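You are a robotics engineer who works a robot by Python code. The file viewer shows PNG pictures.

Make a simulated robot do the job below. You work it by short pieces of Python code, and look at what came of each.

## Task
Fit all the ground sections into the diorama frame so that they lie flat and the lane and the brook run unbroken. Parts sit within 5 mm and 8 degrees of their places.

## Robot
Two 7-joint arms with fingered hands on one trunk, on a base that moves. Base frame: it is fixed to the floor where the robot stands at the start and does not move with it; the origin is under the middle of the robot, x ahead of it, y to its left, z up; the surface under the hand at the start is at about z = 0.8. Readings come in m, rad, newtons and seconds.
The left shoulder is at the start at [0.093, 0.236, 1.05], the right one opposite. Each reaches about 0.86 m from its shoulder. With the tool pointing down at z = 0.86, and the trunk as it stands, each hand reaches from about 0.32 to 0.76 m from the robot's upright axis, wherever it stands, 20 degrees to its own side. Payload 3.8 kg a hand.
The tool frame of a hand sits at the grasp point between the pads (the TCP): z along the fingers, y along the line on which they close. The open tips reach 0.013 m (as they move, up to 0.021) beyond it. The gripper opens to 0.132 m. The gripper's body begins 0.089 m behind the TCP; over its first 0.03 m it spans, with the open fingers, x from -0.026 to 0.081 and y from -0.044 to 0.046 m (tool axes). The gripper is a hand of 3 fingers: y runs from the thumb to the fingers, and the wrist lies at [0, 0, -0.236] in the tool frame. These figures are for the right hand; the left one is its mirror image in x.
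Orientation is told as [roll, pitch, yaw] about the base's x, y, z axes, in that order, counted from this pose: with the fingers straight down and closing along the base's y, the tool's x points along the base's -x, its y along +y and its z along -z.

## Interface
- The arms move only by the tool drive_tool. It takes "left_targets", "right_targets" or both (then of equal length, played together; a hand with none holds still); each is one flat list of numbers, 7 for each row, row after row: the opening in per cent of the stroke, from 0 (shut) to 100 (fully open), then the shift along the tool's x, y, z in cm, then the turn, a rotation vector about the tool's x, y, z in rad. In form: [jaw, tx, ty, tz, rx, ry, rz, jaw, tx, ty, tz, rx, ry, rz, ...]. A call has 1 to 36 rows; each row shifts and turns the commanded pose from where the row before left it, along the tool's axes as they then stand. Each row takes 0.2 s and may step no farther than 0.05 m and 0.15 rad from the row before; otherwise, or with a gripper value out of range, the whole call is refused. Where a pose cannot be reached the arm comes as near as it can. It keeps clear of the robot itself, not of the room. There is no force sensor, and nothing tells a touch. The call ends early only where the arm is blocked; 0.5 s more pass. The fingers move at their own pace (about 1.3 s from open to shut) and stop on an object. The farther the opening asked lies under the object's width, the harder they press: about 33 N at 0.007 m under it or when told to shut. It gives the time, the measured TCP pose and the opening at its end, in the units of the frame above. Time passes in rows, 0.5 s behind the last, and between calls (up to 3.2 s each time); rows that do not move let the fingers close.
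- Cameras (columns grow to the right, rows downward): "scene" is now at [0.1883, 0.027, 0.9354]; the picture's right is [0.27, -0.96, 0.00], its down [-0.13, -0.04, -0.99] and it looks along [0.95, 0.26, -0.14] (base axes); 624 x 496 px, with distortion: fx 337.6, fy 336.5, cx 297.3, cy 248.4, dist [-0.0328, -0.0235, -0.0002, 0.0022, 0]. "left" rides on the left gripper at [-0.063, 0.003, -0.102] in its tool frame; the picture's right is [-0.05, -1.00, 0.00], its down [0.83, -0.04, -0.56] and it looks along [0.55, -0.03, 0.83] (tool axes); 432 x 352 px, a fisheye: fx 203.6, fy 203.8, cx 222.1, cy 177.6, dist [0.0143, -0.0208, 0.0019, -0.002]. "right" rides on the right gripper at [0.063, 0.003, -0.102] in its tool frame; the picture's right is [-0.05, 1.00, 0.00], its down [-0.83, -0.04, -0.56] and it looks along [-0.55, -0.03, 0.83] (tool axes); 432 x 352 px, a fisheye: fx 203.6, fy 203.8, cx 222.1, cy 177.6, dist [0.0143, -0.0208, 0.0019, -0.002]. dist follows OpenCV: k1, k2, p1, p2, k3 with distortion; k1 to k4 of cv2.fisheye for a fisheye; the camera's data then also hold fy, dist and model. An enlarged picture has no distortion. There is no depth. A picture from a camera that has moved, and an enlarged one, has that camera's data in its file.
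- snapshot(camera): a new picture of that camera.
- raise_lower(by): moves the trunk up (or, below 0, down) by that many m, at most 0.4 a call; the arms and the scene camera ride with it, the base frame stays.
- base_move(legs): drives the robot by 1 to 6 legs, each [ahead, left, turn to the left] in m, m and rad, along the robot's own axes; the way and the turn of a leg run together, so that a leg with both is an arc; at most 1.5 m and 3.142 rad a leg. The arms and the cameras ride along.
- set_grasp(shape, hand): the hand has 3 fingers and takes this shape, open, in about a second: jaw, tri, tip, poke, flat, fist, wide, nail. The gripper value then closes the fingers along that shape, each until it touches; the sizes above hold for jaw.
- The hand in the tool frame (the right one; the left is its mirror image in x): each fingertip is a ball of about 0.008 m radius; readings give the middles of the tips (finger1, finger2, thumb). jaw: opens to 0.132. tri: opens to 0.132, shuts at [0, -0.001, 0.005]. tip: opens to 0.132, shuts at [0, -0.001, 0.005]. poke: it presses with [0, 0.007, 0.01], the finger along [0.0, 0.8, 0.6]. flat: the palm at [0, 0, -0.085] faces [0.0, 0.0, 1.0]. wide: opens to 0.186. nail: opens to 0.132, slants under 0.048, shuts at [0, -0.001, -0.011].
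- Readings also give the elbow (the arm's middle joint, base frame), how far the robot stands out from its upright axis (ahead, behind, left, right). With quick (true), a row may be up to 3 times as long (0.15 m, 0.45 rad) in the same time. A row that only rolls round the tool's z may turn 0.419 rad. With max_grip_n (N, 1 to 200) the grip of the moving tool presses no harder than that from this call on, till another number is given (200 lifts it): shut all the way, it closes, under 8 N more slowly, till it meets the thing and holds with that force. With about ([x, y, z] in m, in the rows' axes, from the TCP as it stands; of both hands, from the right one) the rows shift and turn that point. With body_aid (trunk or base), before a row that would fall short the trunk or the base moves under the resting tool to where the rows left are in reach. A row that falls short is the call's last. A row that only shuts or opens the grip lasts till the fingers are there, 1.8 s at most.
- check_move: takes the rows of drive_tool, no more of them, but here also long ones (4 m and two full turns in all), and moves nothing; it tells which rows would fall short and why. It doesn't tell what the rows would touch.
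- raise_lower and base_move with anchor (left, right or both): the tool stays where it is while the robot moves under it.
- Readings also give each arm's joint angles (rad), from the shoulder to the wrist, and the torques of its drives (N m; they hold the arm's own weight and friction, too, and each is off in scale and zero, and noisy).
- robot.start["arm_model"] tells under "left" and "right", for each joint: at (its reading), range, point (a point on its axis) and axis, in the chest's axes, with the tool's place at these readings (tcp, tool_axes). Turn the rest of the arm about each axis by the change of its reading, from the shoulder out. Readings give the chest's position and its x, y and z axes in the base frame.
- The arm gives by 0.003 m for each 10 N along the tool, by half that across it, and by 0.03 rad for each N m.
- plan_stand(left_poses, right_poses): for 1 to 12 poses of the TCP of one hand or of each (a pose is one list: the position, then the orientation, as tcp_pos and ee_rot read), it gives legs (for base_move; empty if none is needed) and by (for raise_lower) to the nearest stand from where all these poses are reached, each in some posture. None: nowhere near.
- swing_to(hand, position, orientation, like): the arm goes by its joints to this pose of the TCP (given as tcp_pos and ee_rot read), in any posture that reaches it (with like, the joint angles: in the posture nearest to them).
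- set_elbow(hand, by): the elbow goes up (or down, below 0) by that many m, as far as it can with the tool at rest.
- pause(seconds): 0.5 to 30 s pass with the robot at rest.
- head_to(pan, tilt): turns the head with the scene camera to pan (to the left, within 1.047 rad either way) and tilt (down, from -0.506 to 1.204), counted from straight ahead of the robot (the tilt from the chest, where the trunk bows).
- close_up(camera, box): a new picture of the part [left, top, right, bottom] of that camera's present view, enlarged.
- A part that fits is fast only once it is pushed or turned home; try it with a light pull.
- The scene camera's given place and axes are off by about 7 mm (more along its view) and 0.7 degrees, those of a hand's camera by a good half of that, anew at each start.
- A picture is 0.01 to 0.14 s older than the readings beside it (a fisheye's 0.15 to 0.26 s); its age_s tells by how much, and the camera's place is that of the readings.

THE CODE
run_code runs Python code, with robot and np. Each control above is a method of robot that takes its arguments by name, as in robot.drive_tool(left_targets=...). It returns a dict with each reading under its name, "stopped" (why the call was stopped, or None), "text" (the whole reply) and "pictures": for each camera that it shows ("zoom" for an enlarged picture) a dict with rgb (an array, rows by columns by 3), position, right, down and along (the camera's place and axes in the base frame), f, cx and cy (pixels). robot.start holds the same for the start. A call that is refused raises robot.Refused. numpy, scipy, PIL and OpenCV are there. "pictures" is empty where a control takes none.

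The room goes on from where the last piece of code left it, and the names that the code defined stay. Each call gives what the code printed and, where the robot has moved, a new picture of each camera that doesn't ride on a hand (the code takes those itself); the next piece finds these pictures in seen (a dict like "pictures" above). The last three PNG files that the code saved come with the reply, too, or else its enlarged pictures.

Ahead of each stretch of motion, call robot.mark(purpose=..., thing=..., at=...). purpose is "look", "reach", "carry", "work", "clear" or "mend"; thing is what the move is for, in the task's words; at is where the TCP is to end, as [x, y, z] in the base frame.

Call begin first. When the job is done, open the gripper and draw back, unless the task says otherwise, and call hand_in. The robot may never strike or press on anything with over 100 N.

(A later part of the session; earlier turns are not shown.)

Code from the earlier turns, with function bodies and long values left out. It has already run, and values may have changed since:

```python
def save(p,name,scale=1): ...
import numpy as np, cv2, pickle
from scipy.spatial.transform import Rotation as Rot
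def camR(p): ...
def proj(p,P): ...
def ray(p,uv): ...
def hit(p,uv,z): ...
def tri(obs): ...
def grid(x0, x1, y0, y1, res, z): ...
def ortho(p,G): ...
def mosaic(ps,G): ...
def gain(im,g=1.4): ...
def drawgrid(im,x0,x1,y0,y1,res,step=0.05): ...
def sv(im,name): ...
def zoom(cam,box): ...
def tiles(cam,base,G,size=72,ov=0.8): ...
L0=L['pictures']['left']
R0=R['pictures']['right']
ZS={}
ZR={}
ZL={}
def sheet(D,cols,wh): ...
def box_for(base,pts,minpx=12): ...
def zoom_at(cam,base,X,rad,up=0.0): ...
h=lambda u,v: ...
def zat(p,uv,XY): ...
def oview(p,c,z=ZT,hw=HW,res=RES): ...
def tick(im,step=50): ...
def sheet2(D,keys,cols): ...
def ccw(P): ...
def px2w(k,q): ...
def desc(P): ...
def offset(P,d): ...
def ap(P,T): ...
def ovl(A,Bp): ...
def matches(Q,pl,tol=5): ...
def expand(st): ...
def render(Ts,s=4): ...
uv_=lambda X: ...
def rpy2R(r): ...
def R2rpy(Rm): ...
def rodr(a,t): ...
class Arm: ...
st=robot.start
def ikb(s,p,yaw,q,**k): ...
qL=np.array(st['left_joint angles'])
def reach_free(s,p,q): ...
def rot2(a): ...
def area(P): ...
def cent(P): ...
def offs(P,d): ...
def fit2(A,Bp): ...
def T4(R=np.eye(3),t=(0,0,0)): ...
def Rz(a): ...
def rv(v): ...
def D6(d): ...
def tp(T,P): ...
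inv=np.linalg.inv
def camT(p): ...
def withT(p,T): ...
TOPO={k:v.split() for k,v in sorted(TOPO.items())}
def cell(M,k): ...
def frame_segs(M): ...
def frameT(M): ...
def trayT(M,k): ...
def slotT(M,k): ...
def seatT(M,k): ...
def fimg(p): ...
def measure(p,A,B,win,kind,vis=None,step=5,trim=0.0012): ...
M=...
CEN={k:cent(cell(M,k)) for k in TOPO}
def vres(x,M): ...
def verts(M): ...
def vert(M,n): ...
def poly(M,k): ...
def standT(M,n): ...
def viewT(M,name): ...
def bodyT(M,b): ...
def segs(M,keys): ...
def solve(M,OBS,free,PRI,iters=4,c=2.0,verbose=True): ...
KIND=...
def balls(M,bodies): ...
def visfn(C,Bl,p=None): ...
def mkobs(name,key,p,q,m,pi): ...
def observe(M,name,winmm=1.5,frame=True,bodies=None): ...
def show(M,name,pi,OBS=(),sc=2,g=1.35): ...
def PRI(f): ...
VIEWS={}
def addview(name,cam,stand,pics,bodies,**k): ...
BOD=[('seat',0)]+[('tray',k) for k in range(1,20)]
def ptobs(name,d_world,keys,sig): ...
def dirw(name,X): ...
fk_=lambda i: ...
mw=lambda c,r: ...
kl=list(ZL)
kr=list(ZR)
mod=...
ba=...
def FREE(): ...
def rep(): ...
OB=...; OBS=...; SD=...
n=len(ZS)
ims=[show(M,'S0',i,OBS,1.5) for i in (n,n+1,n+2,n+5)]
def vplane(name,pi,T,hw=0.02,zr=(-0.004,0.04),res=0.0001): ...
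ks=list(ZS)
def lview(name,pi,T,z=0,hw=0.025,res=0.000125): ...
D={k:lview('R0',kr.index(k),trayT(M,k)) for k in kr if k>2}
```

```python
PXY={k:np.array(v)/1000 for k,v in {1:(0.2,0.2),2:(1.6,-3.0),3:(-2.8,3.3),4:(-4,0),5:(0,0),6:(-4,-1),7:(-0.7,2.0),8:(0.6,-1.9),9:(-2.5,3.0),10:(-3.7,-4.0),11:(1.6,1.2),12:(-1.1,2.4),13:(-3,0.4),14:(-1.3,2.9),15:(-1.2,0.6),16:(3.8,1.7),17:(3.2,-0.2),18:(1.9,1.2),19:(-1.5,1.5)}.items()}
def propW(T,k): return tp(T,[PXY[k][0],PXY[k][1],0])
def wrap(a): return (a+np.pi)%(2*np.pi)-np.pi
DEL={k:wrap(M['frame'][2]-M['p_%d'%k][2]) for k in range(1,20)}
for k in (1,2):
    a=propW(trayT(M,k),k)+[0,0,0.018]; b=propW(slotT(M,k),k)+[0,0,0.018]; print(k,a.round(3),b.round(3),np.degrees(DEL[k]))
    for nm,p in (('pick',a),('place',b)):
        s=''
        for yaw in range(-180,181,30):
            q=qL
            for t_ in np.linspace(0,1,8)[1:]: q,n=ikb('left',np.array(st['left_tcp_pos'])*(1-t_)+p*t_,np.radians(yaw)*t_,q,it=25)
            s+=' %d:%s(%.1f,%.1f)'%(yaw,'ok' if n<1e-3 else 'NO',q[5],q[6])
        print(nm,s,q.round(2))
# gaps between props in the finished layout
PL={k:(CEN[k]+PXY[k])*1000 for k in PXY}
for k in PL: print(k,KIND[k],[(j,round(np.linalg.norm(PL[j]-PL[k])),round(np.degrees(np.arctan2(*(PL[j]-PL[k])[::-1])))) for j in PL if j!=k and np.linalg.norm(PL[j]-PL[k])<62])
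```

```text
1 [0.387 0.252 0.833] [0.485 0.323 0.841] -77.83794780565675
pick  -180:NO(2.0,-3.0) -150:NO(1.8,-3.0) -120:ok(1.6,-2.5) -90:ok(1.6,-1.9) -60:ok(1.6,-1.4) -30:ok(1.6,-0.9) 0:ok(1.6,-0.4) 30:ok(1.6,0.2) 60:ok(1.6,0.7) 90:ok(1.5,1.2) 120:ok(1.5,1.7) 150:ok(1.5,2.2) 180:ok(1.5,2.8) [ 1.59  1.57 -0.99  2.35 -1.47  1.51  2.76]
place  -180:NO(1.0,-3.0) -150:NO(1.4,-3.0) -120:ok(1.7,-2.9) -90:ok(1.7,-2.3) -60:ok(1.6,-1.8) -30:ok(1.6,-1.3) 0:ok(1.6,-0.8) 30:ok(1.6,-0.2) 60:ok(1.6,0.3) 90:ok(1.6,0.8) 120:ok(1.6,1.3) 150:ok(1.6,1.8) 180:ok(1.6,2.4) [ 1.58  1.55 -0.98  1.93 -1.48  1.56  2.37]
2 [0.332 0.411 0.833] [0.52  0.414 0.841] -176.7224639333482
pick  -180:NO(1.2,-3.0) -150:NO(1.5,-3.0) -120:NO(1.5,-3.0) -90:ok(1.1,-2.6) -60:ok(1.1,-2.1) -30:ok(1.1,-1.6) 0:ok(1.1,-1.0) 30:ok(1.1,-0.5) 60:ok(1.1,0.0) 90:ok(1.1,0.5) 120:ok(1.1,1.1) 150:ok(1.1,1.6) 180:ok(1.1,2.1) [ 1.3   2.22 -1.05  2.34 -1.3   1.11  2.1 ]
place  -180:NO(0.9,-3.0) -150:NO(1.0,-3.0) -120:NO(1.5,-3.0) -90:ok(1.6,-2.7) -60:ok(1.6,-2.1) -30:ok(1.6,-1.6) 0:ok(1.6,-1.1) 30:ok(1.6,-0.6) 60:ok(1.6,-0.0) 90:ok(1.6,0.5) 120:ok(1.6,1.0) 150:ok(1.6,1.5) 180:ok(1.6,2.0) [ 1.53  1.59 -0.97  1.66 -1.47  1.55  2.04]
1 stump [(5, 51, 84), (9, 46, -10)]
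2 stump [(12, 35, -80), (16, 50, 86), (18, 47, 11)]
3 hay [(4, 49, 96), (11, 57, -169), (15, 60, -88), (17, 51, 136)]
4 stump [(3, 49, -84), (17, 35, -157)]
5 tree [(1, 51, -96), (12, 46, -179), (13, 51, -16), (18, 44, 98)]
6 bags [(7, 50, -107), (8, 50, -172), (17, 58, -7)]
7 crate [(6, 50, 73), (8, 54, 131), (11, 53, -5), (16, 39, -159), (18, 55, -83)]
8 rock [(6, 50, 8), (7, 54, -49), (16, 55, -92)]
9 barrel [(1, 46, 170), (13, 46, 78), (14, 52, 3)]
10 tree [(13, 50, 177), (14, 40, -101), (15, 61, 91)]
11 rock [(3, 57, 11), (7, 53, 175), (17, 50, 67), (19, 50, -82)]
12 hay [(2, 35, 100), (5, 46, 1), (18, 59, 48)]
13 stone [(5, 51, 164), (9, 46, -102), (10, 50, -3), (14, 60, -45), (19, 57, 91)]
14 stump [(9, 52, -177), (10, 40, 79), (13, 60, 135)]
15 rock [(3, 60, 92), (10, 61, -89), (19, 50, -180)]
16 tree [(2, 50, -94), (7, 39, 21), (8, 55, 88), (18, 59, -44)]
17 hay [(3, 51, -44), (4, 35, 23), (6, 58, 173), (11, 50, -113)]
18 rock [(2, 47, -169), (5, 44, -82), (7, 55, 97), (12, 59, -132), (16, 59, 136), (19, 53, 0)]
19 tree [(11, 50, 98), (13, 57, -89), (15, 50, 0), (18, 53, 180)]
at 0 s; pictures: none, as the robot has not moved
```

```python
mot=r'''
from scipy.spatial.transform import Slerp
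CUR={}; OPEN={'left':100.,'right':100.}; STAND=[0]
def upd(r):
    for k in r:
        if k not in('pictures','text'): CUR[k]=r[k]
    return r
def toolT(s,r=None):
    r=CUR if r is None else r; return T4(rpy2R(r[s+'_ee_rot']),r[s+'_tcp_pos'])
def yawof(T): return R2rpy(T[:3,:3])[2]
def downT(p,yaw): return T4(rpy2R([0,0,yaw]),p)
def rows_from(T0,Ts,ops):
    out=[]; T=T0
    for Tn,o in zip(Ts,ops):
        D=inv(T)@Tn; out+=[float(np.clip(o,0,100)),*[float(x) for x in D[:3,3]*100],*[float(x) for x in Rot.from_matrix(D[:3,:3]).as_rotvec()]]; T=Tn
    return out
def rounded(W,rad,n=12):
    W=[np.array(w,float) for w in W]; out=[W[0]]
    for i in range(1,len(W)-1):
        a,b,c=W[i-1],W[i],W[i+1]; la=np.linalg.norm(b-a); lc=np.linalg.norm(c-b); r1,r2=rad[i-1]
        p=b+(a-b)*min(r1/la,1.0 if i==1 else 0.5); q=b+(c-b)*min(r2/lc,1.0 if i==len(W)-2 else 0.5)
        for t in np.linspace(0,1,n): out.append((1-t)**2*p+2*t*(1-t)*b+t*t*q)
    out.append(W[-1]); out=np.array(out); keep=np.r_[True,np.linalg.norm(np.diff(out,axis=0),axis=1)>1e-7]; out=out[keep]
    s=np.r_[0,np.cumsum(np.linalg.norm(np.diff(out,axis=0),axis=1))]; ss=np.linspace(0,s[-1],400)
    return np.stack([np.interp(ss,s,out[:,j]) for j in range(3)],-1),ss
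def path(T0,T1,dyaw,via=(),rad=(),turn=(0.0,0.0),v0=0.012,v1=0.008,vmax=0.045,acc=0.011,wmax=0.14):
    """rows from T0 to T1 through rounded via points; the hand turns by dyaw between turn[0] m after the start and turn[1] m before the end"""
    P,s=rounded([T0[:3,3],*via,T1[:3,3]],rad); L=max(s[-1],1e-6)
    u=np.clip((s-turn[0])/max(L-turn[0]-turn[1],1e-6),0,1); e=0.18
    f=np.where(u<e,u*u/(2*e),np.where(u>1-e,1-e-(1-u)**2/(2*e),u-e/2))/(1-e)
    ds=L/399; vlim=np.minimum(vmax,wmax/np.maximum(abs(np.gradient(f)*dyaw)/ds,1e-9))
    vlim[0]=min(vlim[0],v0); vlim[-1]=min(vlim[-1],v1)
    for i in range(1,400): vlim[i]=min(vlim[i],np.sqrt(vlim[i-1]**2+2*acc*ds))
    for i in range(398,-1,-1): vlim[i]=min(vlim[i],np.sqrt(vlim[i+1]**2+2*acc*ds))
    t=np.r_[0,np.cumsum(ds/((vlim[1:]+vlim[:-1])/2))]; n=max(1,int(np.ceil(t[-1]))); tt=np.linspace(0,t[-1],n+1)[1:]
    rest=Rot.from_matrix((Rz(dyaw)@T0[:3,:3]).T@T1[:3,:3]).as_rotvec(); Ts=[]
    for x in tt:
        p=[np.interp(x,t,P[:,j]) for j in range(3)]; ff=np.interp(x,t,f); Ts.append(T4(Rz(dyaw*ff)@T0[:3,:3]@rv(rest*ff),p))
    Ts[-1]=T1; return Ts
def drive(s,Ts,ops,check=True,T0=None,**kw):
    T0=toolT(s) if T0 is None else T0
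    if np.isscalar(ops): ops=[ops]*len(Ts)
    rows=rows_from(T0,Ts,ops)
    if check:
        c=robot.check_move(**{s+'_targets':rows[:36*7]}); 
        if 'short' in c['text'].split('\n')[0] and 'no row' not in c['text'].lower() or check=='show': print('CHECK',c['text'][:600])
        if 'short' in c['text'].split('\n')[0] and 'no row' not in c['text'].lower(): raise RuntimeError('check failed')
    for i in range(0,len(rows),36*7):
        r=upd(robot.drive_tool(**{s+'_targets':rows[i:i+36*7]},**kw))
        if r['stopped']: print('STOPPED',r['stopped']); break
    OPEN[s]=ops[-1]; E=toolT(s); 
    print('%s rows %d t %.1f err mm'%(s,len(Ts),r['time_s']),((E[:3,3]-Ts[-1][:3,3])*1000).round(1),'mrad',(Rot.from_matrix(E[:3,:3]@Ts[-1][:3,:3].T).as_rotvec()*1000).round(0),'open %.1f'%(r[s+'_opening']*1000),'q',np.round(r[s+'_joint angles'],2).tolist())
    return r
pct=lambda mm:mm/132*100
'''
open('mot.py','w').write(mot); exec(mot); upd(robot.start)
k=1; g=propW(trayT(M,k),k); yaw=np.radians(60)
T0=toolT('left'); T1=downT(g+[0,0,0.055],yaw)
Ts=path(T0,T1,yaw-yawof(T0),via=[g+[0,0,0.10]],rad=[(0.08,0.04)],turn=(0,0.02))
print(len(Ts)); print(robot.check_move(left_targets=rows_from(T0,Ts,[20]*len(Ts)))['text'])
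```

```text
10
every row is in reach
left fingertips at the last pose, as now bent (base frame): [[0.329, 0.299, 0.865], [0.317, 0.278, 0.865], [0.452, 0.214, 0.866]]
at 0 s; pictures: scene
```

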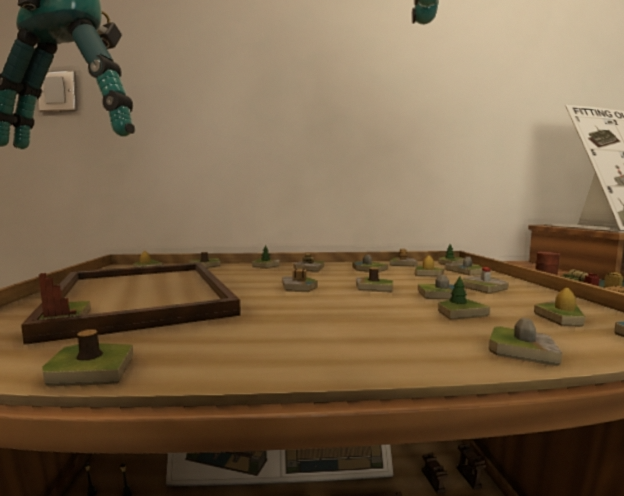

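```python
mot=mot.replace("""        if 'short' in c['text'].split('\\n')[0] and 'no row' not in c['text'].lower() or check=='show': print('CHECK',c['text'][:600])
        if 'short' in c['text'].split('\\n')[0] and 'no row' not in c['text'].lower(): raise RuntimeError('check failed')""","""        if 'every row is in reach' not in c['text']: print('CHECK',c['text'][:900]); raise RuntimeError('check failed')""").replace("CUR={}; OPEN={'left':100.,'right':100.}; STAND=[0]\n","")
open('mot.py','w').write(mot); exec(mot)
robot.mark(purpose='reach',thing='ground section with tree stump (next to the ruin)',at=[float(x) for x in T1[:3,3]])
r=drive('left',Ts,pct(26)); print(r['text'])
b=robot.snapshot(camera='left')['pictures']['left']; save(b,'a.png',2)
bs=robot.snapshot(camera='scene')['pictures']['scene']; z=zoom_at('scene',bs,g+[0,0,0.05],0.06,0.07); save(z,'b.png',2)
```

```text
left rows 10 t 2.5 err mm [-1.2 -0.6 -1.6] mrad [-3. -1. -2.] open 24.5 q [1.69, 1.59, -0.94, 2.33, -1.36, 1.59, 0.66]
time_s: 2.5
left_tcp_pos: [0.3858, 0.2515, 0.8685]
left_ee_rot: [-0.002, 0.002, 1.045]
left_opening: 0.0245
left_shape: jaw
left_fingertips: [[-0.0116, 0.0181, 0.0045], [0.0123, 0.0177, 0.0049], [0.0004, -0.0193, 0.003]]
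left_joint angles: [1.686, 1.59, -0.937, 2.334, -1.358, 1.59, 0.66]
left_joint torques: [9.3, 4.49, 5.79, -1.76, -0.22, -0.05, -0.07]
left_elbow: [0.2479, 0.5201, 1.0927]
right_tcp_pos: [0.4335, -0.0663, 1.0751]
right_ee_rot: [0.001, 0.0, 0.0]
right_opening: 0.1318
right_shape: jaw
right_fingertips: [[0.0121, 0.074, 0.0059], [-0.0118, 0.0739, 0.0046], [-0.0002, -0.0751, 0.0041]]
right_joint angles: [2.318, 0.894, -0.944, 1.688, 1.99, -2.019, -0.098]
right_joint torques: [10.45, 3.67, 3.31, -1.84, 0.0, -0.03, 0.04]
right_elbow: [0.3851, -0.3256, 1.17]
left joints allow a turn about the tool's z of: [3.665, -2.269]
trunk travel left (down, up): [-0.35, 0.132]
robot x, y, heading: [-0.0029, 0.0014, 0.002]
stands out: [0.48, 0.28, 0.581, 0.396]
chest position: [0.0481, -0.0008, 1.0436]
chest axes: [[0.8709, 0.0, -0.4914], [0.0, 1.0, 0.0], [0.4914, 0.0, 0.8709]]
head pan, tilt: [0.271, 0.138]
at 2 s; pictures: scene, a.png, b.png
```

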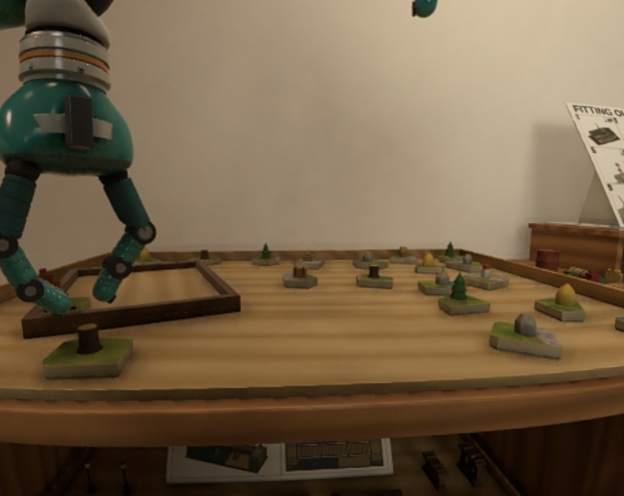

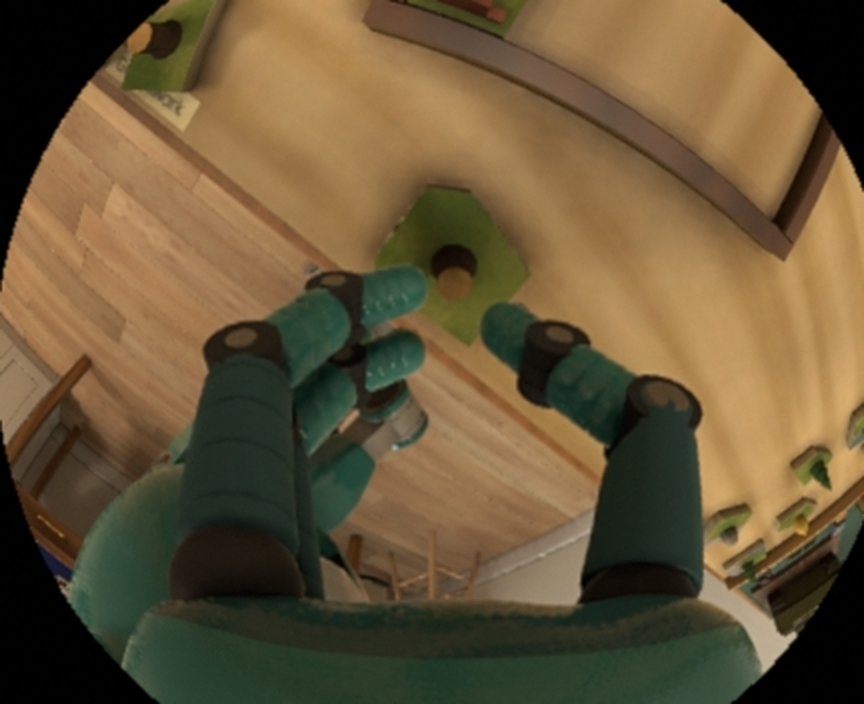

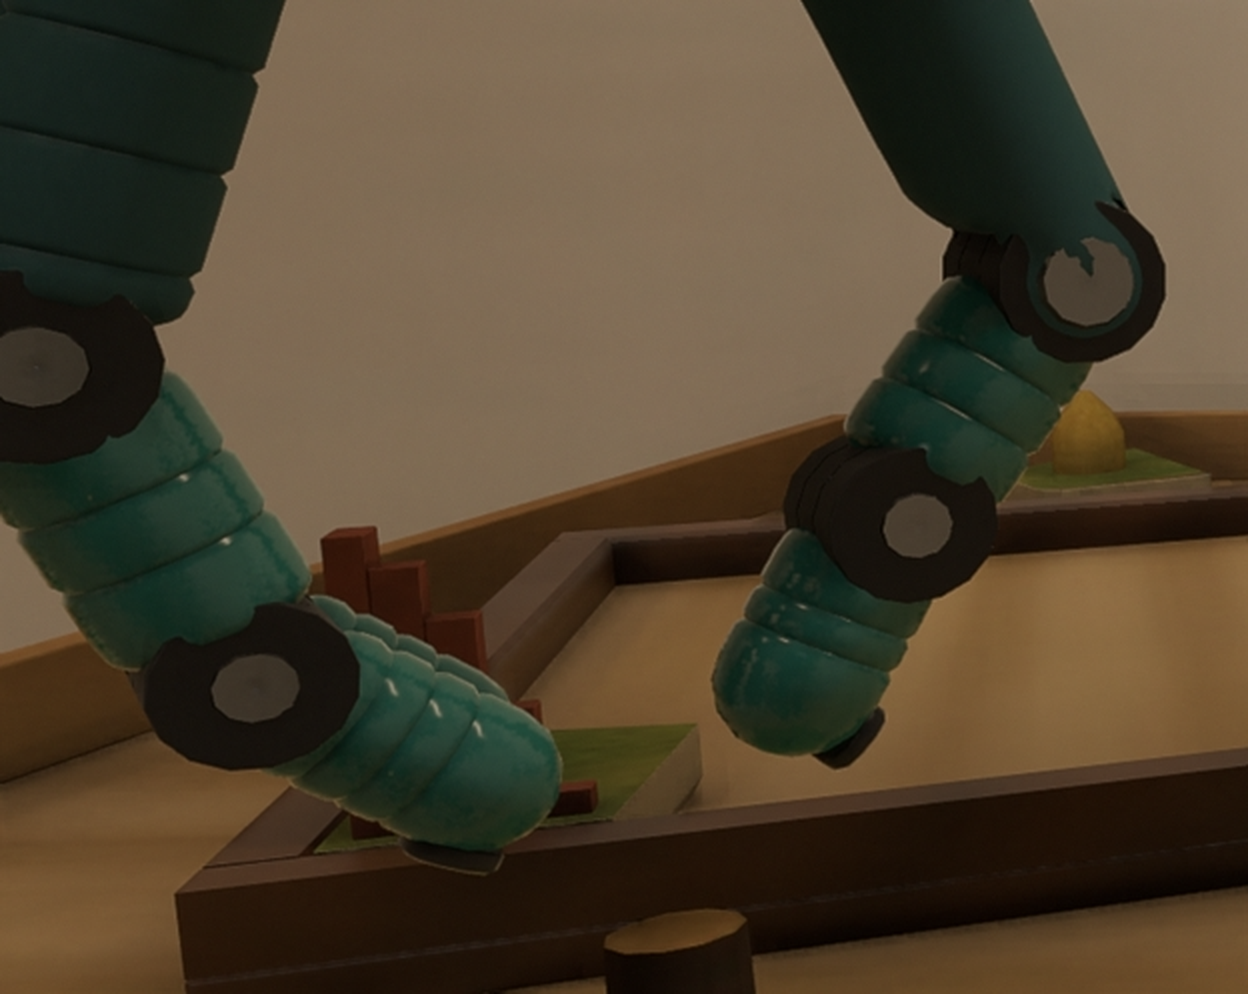

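```python
cap=r'''
MOUNT={}
def tool_from_cam(s,Tc): return Tc@inv(MOUNT[s])
def capture(name,cam,bodies,focus=(),maxd=0.45,size=None,maxn=14,extra=None):
    base=robot.snapshot(camera=cam); upd({k:v for k,v in base.items() if v is not None}); base=base['pictures'][cam]
    addview(name,cam,STAND[0],[base],bodies); v=VIEWS[name]; v['base']=base; v['read']=dict(CUR)
    if extra is not None: v['extra']=extra
    q=withT(base,viewT(M,name)); C=q['position']; h,w=base['rgb'].shape[:2]; pics=[]
    for X in focus:
        try: pics.append(zoom(cam,box_for(q,X)))
        except robot.Refused as e: print('zoom',e)
    keys=[(b,i) for b in bodies for i in range(len(TOPO[b[1]]))]+[('frame',(nm,i)) for nm in('ot','ib') for i in range(4)]
    X=np.vstack([A+np.linspace(0,1,max(2,int(np.linalg.norm(B-A)/0.006)))[:,None]*(B-A) for A,B in segs(M,keys)])
    d=X-C; L=np.linalg.norm(d,axis=1); uv=proj(q,X); th=np.arccos(d@q['along']/L)
    m=(L<maxd)&(th<1.0)&(uv[:,0]>2)&(uv[:,0]<w-2)&(uv[:,1]>2)&(uv[:,1]<h-2)
    if cam!='scene': m&=uv[:,1]<295
    X=X[m]; uv=uv[m]; m=visfn(C,np.zeros((0,4)),q)(X); X=X[m]; uv=uv[m]; wt=1/np.maximum(np.linalg.norm(X-C,axis=1),0.12)
    size=size or (104 if cam=='scene' else 80)
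    def covered(p):
        u=proj(withT(p,viewT(M,name)),X); hh,ww=p['rgb'].shape[:2]; return (u[:,0]>14)&(u[:,0]<ww-14)&(u[:,1]>14)&(u[:,1]<hh-14)
    left=np.ones(len(X),bool)
    for p in pics: left&=~covered(p)
    for _ in range(maxn):
        if left.sum()<5: break
        U=uv[left]; ins=(abs(U[:,None]-U[None]).max(-1)<size/2-4); j=(ins*wt[left][None]).sum(1).argmax()
        if ins[j].sum()<4: break
        lo=U[ins[j]].min(0)-5; hi=U[ins[j]].max(0)+5; c=(lo+hi)/2; s_=np.maximum((hi-lo)/2,12); idx=np.where(left)[0][ins[j]]
        try:
            p=zoom(cam,[max(0,c[0]-s_[0]),max(0,c[1]-s_[1]),min(w,c[0]+s_[0]),min(h,c[1]+s_[1])]); pics.append(p); left&=~covered(p)
        except robot.Refused as e: pass
        left[idx]=False
    v['pics']=pics; return v
def around(T,k,m=0.006):
    P=offs(poly(M,k)[:,:2],m); return tp(T,np.c_[P,np.zeros(len(P))])
def allobs(): return [o for n in OB for o in OB[n]]
'''
open('cap.py','w').write(cap); exec(cap)
for s,p in (('left',L0),('right',R0)): MOUNT[s]=inv(toolT(s,robot.start))@camT(p); print(MOUNT[s].round(4))
v=capture('L1','left',BOD,focus=[around(trayT(M,1),1,0.008)]); print(len(v['pics']),[p['f'] for p in v['pics']]); print(tool_from_cam('left',v['T'])[:3,3].round(4),CUR['left_tcp_pos'],CUR['time_s'])
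v=capture('S1','scene',BOD,maxd=1.0,maxn=10); print(len(v['pics']))
for win in (4,1.5,0.8):
    for n in ('L1','S1'): OB[n]=observe(M,n,win)
    SD=solve(M,allobs(),FREE(),PRI,iters=2)
rep(); print({n:(len(OB[n]),(M['dv_'+n]*1000).round(2).tolist()) for n in VIEWS})
ims=[show(M,'L1',i,allobs(),1.5) for i in range(min(6,len(VIEWS['L1']['pics'])))]
while len(ims)<6: ims.append(ims[0]*0)
sv(np.vstack([np.hstack(ims[:3]),np.hstack(ims[3:])]),'a.png')
```

```text
[[-0.0526  0.8297  0.5557 -0.0622]
 [-0.9986 -0.0444 -0.0283  0.0029]
 [ 0.0012 -0.5565  0.8309 -0.101 ]
 [ 0.      0.      0.      1.    ]]
[[-5.270e-02 -8.299e-01 -5.554e-01  6.170e-02]
 [ 9.986e-01 -4.360e-02 -2.960e-02  3.100e-03]
 [ 4.000e-04 -5.562e-01  8.311e-01 -1.027e-01]
 [ 0.000e+00  0.000e+00  0.000e+00  1.000e+00]]
7 [792.4, 424.4, 767.8, 1058.2, 447.9, 683.1, 1611.5]
[0.3851 0.2524 0.8699] [0.3858, 0.2515, 0.8685] 2.5
7
obs 330 med 0.36 out 3
obs 329 med 0.36 out 2
obs 328 med 0.36 out 1
WH [192.08 252.83] +- [0.36 0.47]
gap [0.95] +- [0.05]
rim [-1.000e-01  1.185e+01  1.000e-02] +- [0.09 0.06 0.12]
thick [12.1] +- [0.12]
zt [815.05] +- [2.07]
zf [823.17] +- [2.07]
frame [ 419.57  353.44 -865.6 ] +- [0.58 0.54 2.86]
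mt_left [-1.97  1.77 -3.27 -2.92 -3.25 -0.34] +- [0.51 1.19 1.73 0.8  1.73 2.43]
mt_right [-2.95 -1.1   4.22  3.29 -1.55 -2.38] +- [0.83 1.33 1.88 1.04 1.83 2.49]
mt_scene [ 2.21  0.18 -0.18  4.76  5.92  2.15] +- [1.1  2.03 0.94 0.71 2.9  0.81]
bev [1.49 2.81 0.17] +- [0.29 0.27 0.12]
{'L0': (46, [-0.05, 0.02, 0.02, -0.28, 0.85, 0.82]), 'R0': (108, [-0.04, -0.02, 0.02, 0.13, -0.06, -0.1]), 'S0': (74, [0.15, 0.0, 0.01, 0.09, -0.12, 0.06]), 'L1': (31, [0.02, 0.0, -0.03, 0.16, -0.98, -0.83]), 'S1': (69, [-0.13, -0.0, -0.01, -0.02, 0.21, -0.02])}
at 2 s; pictures: a.png
```

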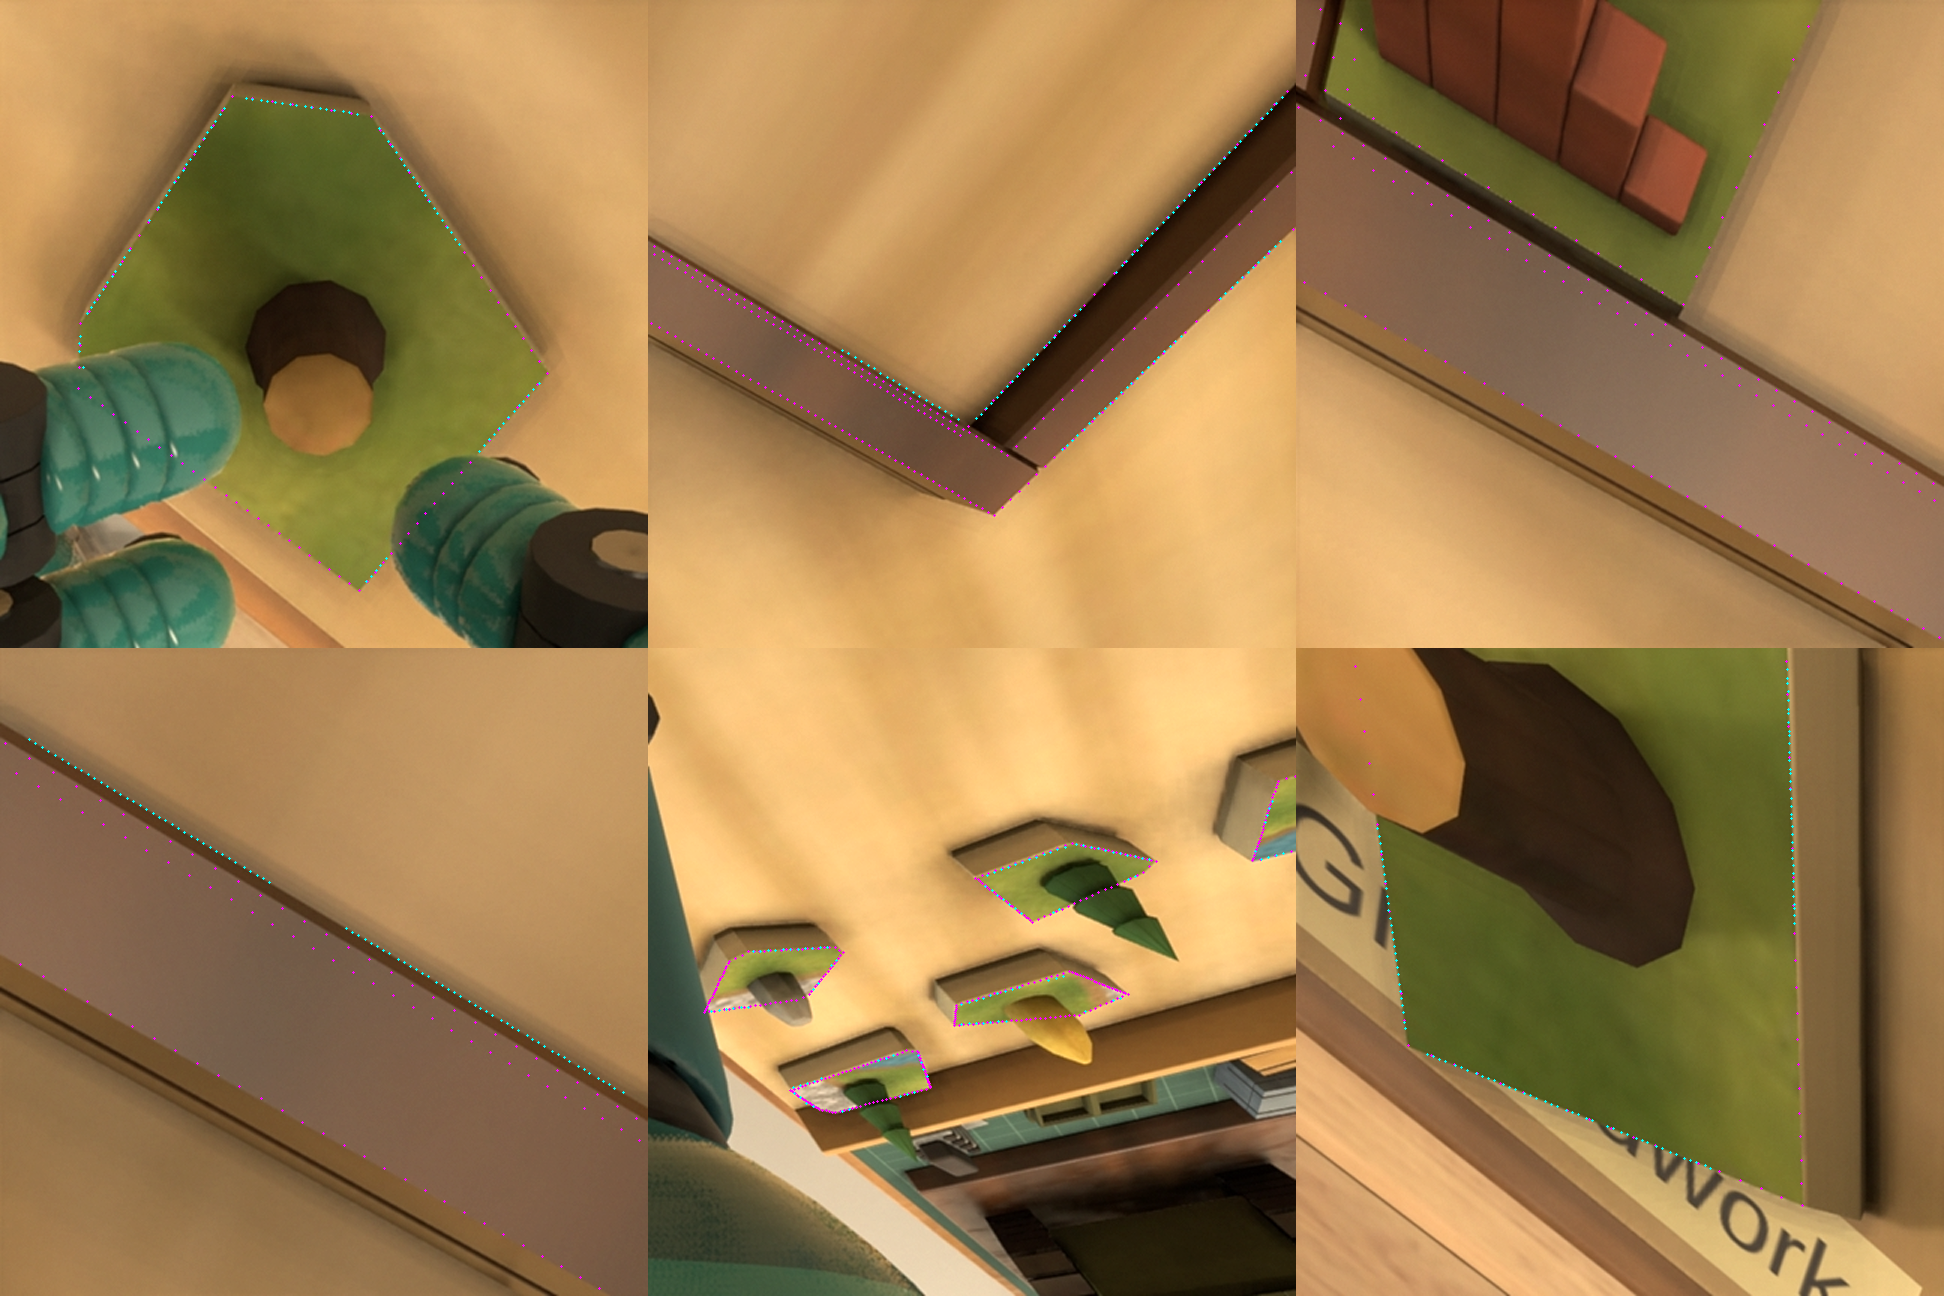

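```python
for s,sg in (('left',-1),('right',1)): MOUNT[s][:3,3]=[0.063*sg,0.003,-0.102]
ba=ba.replace("if f[:3]=='dv_': return 0,np.array([.0003]*3+[.001]*3)","if f[:3]=='dv_': return 0,np.array([.0007]*3+[.002]*3)"); open('ba.py','w').write(ba); exec(ba)
SD=solve(M,allobs(),FREE(),PRI,iters=2); print({n:((M['dv_'+n]*1000).round(2).tolist()) for n in VIEWS})
def trueTool(name):
    v=VIEWS[name]; return viewT(M,name)@inv(D6(M['mt_'+v['cam']]))@inv(MOUNT[v['cam']])
Tt=trueTool('L1'); print(Tt[:3,3],R2rpy(Tt[:3,:3]))
qs=withT(z,inv(Tt)@viewT(M,'S1')); ql=withT(b,inv(Tt)@viewT(M,'L1'))
def atx(p,uv,x):
    d=ray(p,uv); o=np.array(p['position']); return ((o+d*(x-o[0])/d[0])*1000).round(1)
for nm,us,ul,x in [('f dist',(256,688),(333,281),0.021),('f mid',(37,366),(240,339),0.0215),('t dist',(917,525),(558,336),0.009),('t mid',(1088,281),(665,398),0.0095)]:
    print(nm,atx(qs,h(*us),x),atx(ql,h(*ul),-x))
for nm,us,x in [('f dist bottom',(240,768),0.021),('f dist left',(146,705),0.021),('f tip front',(562,775),0.012),('f tip bottom',(480,848),0.012),('f nail',(495,874),0.012),('t tip front',(713,680),0),('t bottom',(790,755),0),('t nail',(838,768),0),('t dist right',(996,515),0.009),('t mid right',(1165,275),0.0095)]:
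    print(nm,atx(qs,h(*us),x))
print(CUR['left_fingertips'])
```

```text
obs 328 med 0.35 out 1
{'L0': [-0.25, 0.12, 0.02, -0.47, 0.77, 0.86], 'R0': [-0.2, -0.08, 0.13, 0.48, -0.22, -0.35], 'S0': [0.19, 0.0, 0.01, 0.2, -0.02, 0.11], 'L1': [0.09, 0.0, -0.12, 0.01, -1.26, -0.92], 'S1': [-0.13, 0.0, -0.01, 0.09, 0.38, 0.02]}
[0.38475987 0.25172417 0.86908111] [-0.00123394  0.00130556  1.04571309]
f dist [21.  34.6 -5. ] [-21.   32.4 -10.2]
f mid [ 21.5  47.1 -37. ] [-21.5  45.1 -40.6]
t dist [  9.  -27.5 -10.5] [ -9.  -28.3 -12.7]
t mid [  9.5 -48.6 -37.9] [ -9.5 -49.6 -39.2]
f dist bottom [21.  36.5  2.4]
f dist left [21.  42.6 -4.9]
f tip front [12.   9.8 11. ]
f tip bottom [12.  17.5 17.1]
f nail [12.  16.4 20.2]
t tip front [ 0.  -7.4  6.1]
t bottom [  0.  -14.6  16.5]
t nail [  0.  -19.5  19.2]
t dist right [  9.  -36.3 -10.5]
t mid right [  9.5 -58.  -38.1]
[[-0.0116, 0.0181, 0.0045], [0.0123, 0.0177, 0.0049], [0.0004, -0.0193, 0.003]]
at 2 s; pictures: none, as the robot has not moved
```

```python
def draw_ball(im,q,X,r,sc,col=(255,0,255)):
    d=X-np.array(q['position']); d/=np.linalg.norm(d); a=np.cross(d,[0.3,0.5,0.1]); a/=np.linalg.norm(a); c=np.cross(d,a)
    for t in np.linspace(0,2*np.pi,40):
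        u=proj(q,X+r*(np.cos(t)*a+np.sin(t)*c)); cv2.circle(im,tuple(int(x) for x in np.round((u+.5)*sc-.5)),1,col,-1)
zt_=zoom('left',[165,120,280,215]); zs_=zoom_at('scene',bs,Tt[:3,3],0.04,0.03)
im1=gain(cv2.resize(zt_['rgb'],None,fx=2,fy=2),1.6); im2=gain(cv2.resize(zs_['rgb'],None,fx=1.74,fy=1.74),1.8)
for tip in CUR['left_fingertips']:
    X=tp(Tt,tip); draw_ball(im1,withT(zt_,viewT(M,'L1')),X,0.008,2); draw_ball(im2,withT(zs_,viewT(M,'S1')),X,0.008,1.74)
sv(np.hstack([im1,im2[:864]]),'a.png')
zo=zoom('right',[300,115,375,200]); im=gain(cv2.resize(zo['rgb'],None,fx=2,fy=2),1.4); zo2=zoom('right',[75,140,135,200]); im2=gain(cv2.resize(zo2['rgb'],None,fx=2,fy=2),1.4)
for tip in CUR['right_fingertips']:
    for i_,p_ in ((im,zo),(im2,zo2)): draw_ball(i_,withT(p_,MOUNT['right']@D6(M['mt_right'])),np.array(tip),0.008,2)
sv(np.hstack([im,im2]),'b.png')
```

```text
at 2 s; pictures: a.png, b.png
```

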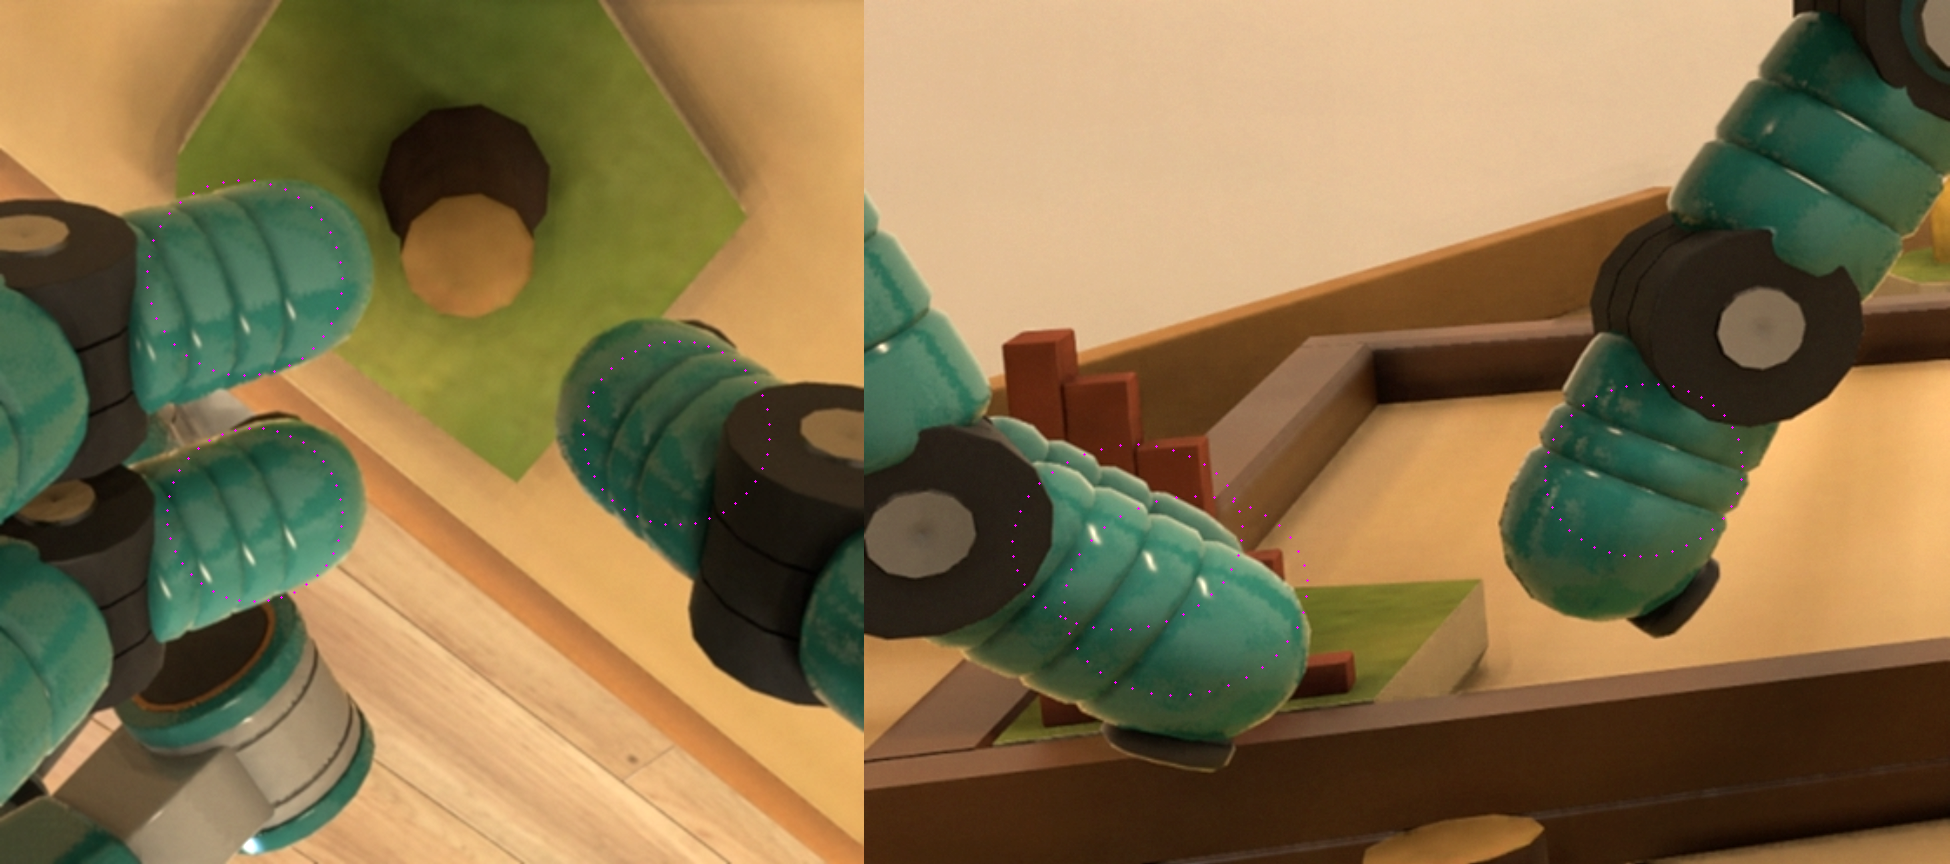

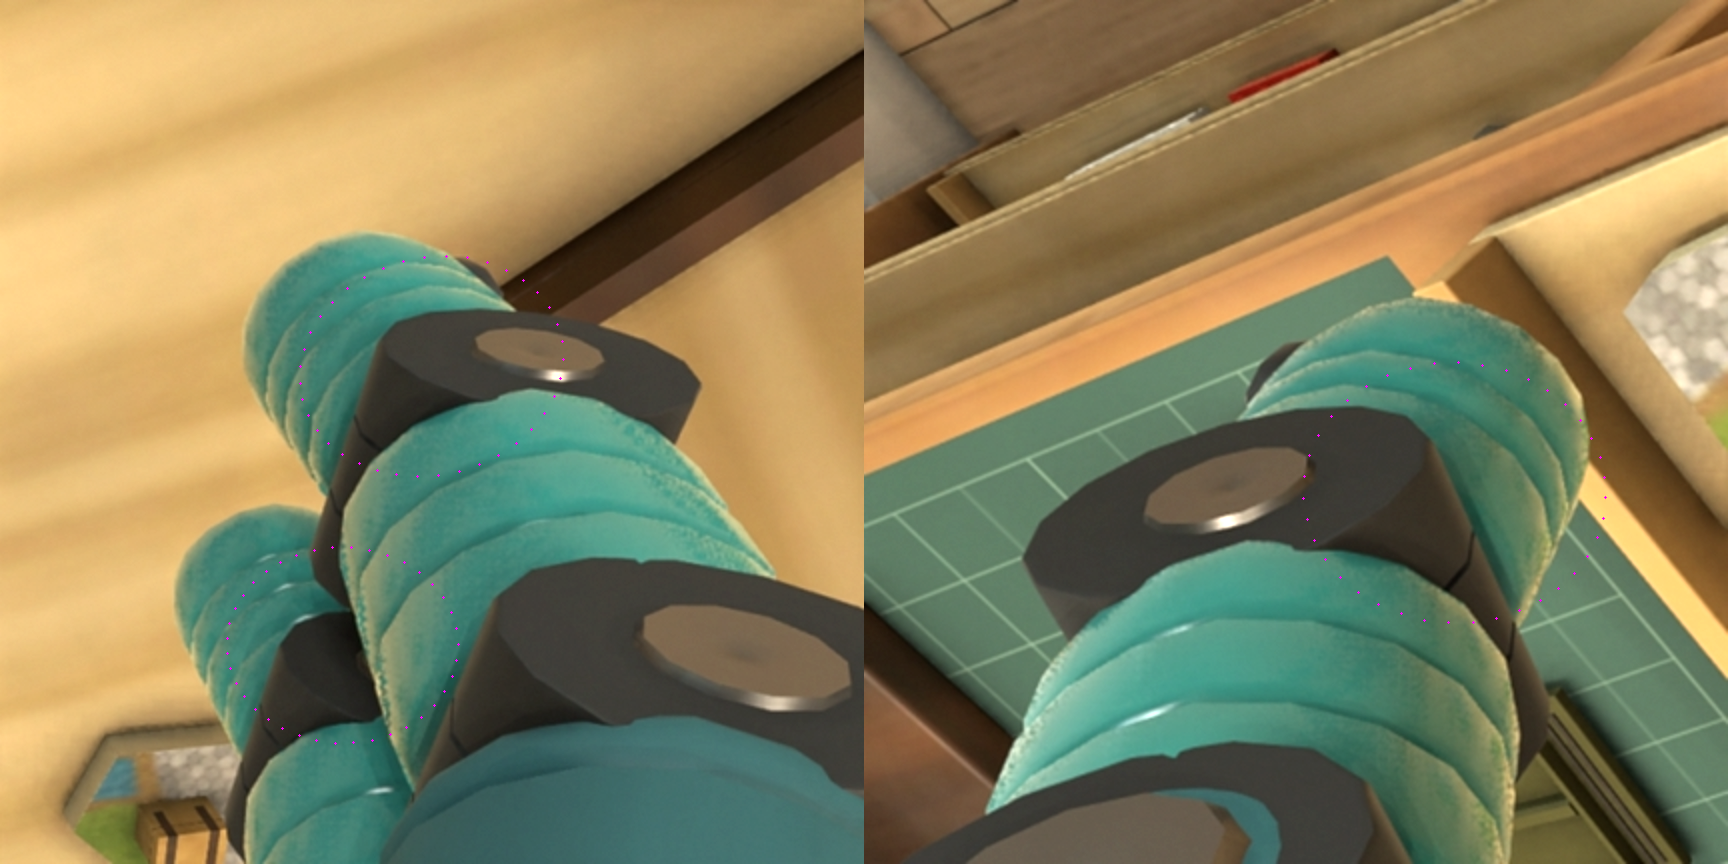

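```python
EST={'left':trueTool('L1')}; LOG=[]
CMD={'left':trueTool('L0')@inv(toolT('left',robot.start))@T1,'right':trueTool('R0')}
print('true-cmd',((EST['left'][:3,3]-CMD['left'][:3,3])*1000).round(2))
def go(s,Ts,ops,settle=1,**kw):
    if np.isscalar(ops): ops=[ops]*len(Ts)
    Ts=list(Ts)+[Ts[-1]]*settle; ops=list(ops)+[ops[-1]]*settle
    T0=EST[s]; r=drive(s,Ts,ops,T0=T0,**kw); CMD[s]=CMD[s]@inv(T0)@Ts[-1]; EST[s]=Ts[-1]; return r
def graspT(Tp,k,yaw,hz,yoff=0.0024):
    T=downT(propW(Tp,k)+[0,0,hz],yaw); T[:3,3]-=T[:3,1]*yoff; return T
Tg=graspT(trayT(M,1),1,np.radians(60),0.0215)
Ts=path(EST['left'],Tg,0,via=[Tg[:3,3]+[0,0,0.02]],rad=[(0.01,0.005)],v0=0.008,v1=0.005,acc=0.006)
robot.mark(purpose='reach',thing='ground section with tree stump (next to the ruin)',at=[float(x) for x in Tg[:3,3]])
r=go('left',Ts+[Tg],[pct(26)]*len(Ts)+[0],max_grip_n=10); print(CUR['left_fingertips'])
v=capture('L2','left',BOD,focus=[around(trayT(M,1),1,0.008)])
bs=robot.snapshot(camera='scene')['pictures']['scene']; z=zoom_at('scene',bs,g+[0,0,0.01],0.045,0.03); save(z,'b.png',2); save(v['pics'][0],'a.png',2)
```

```text
true-cmd [-1.22 -0.32 -0.23]
left rows 6 t 5.3 err mm [ 2.1 -0.9  1.2] mrad [-3. -1. -2.] open 6.7 q [1.62, 1.56, -0.97, 2.33, -1.45, 1.54, 0.66]
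[[-0.0117, 0.0098, 0.0045], [0.0114, 0.0082, 0.004], [-0.0004, -0.0116, 0.0033]]
at 5 s; pictures: scene, b.png, a.png
```

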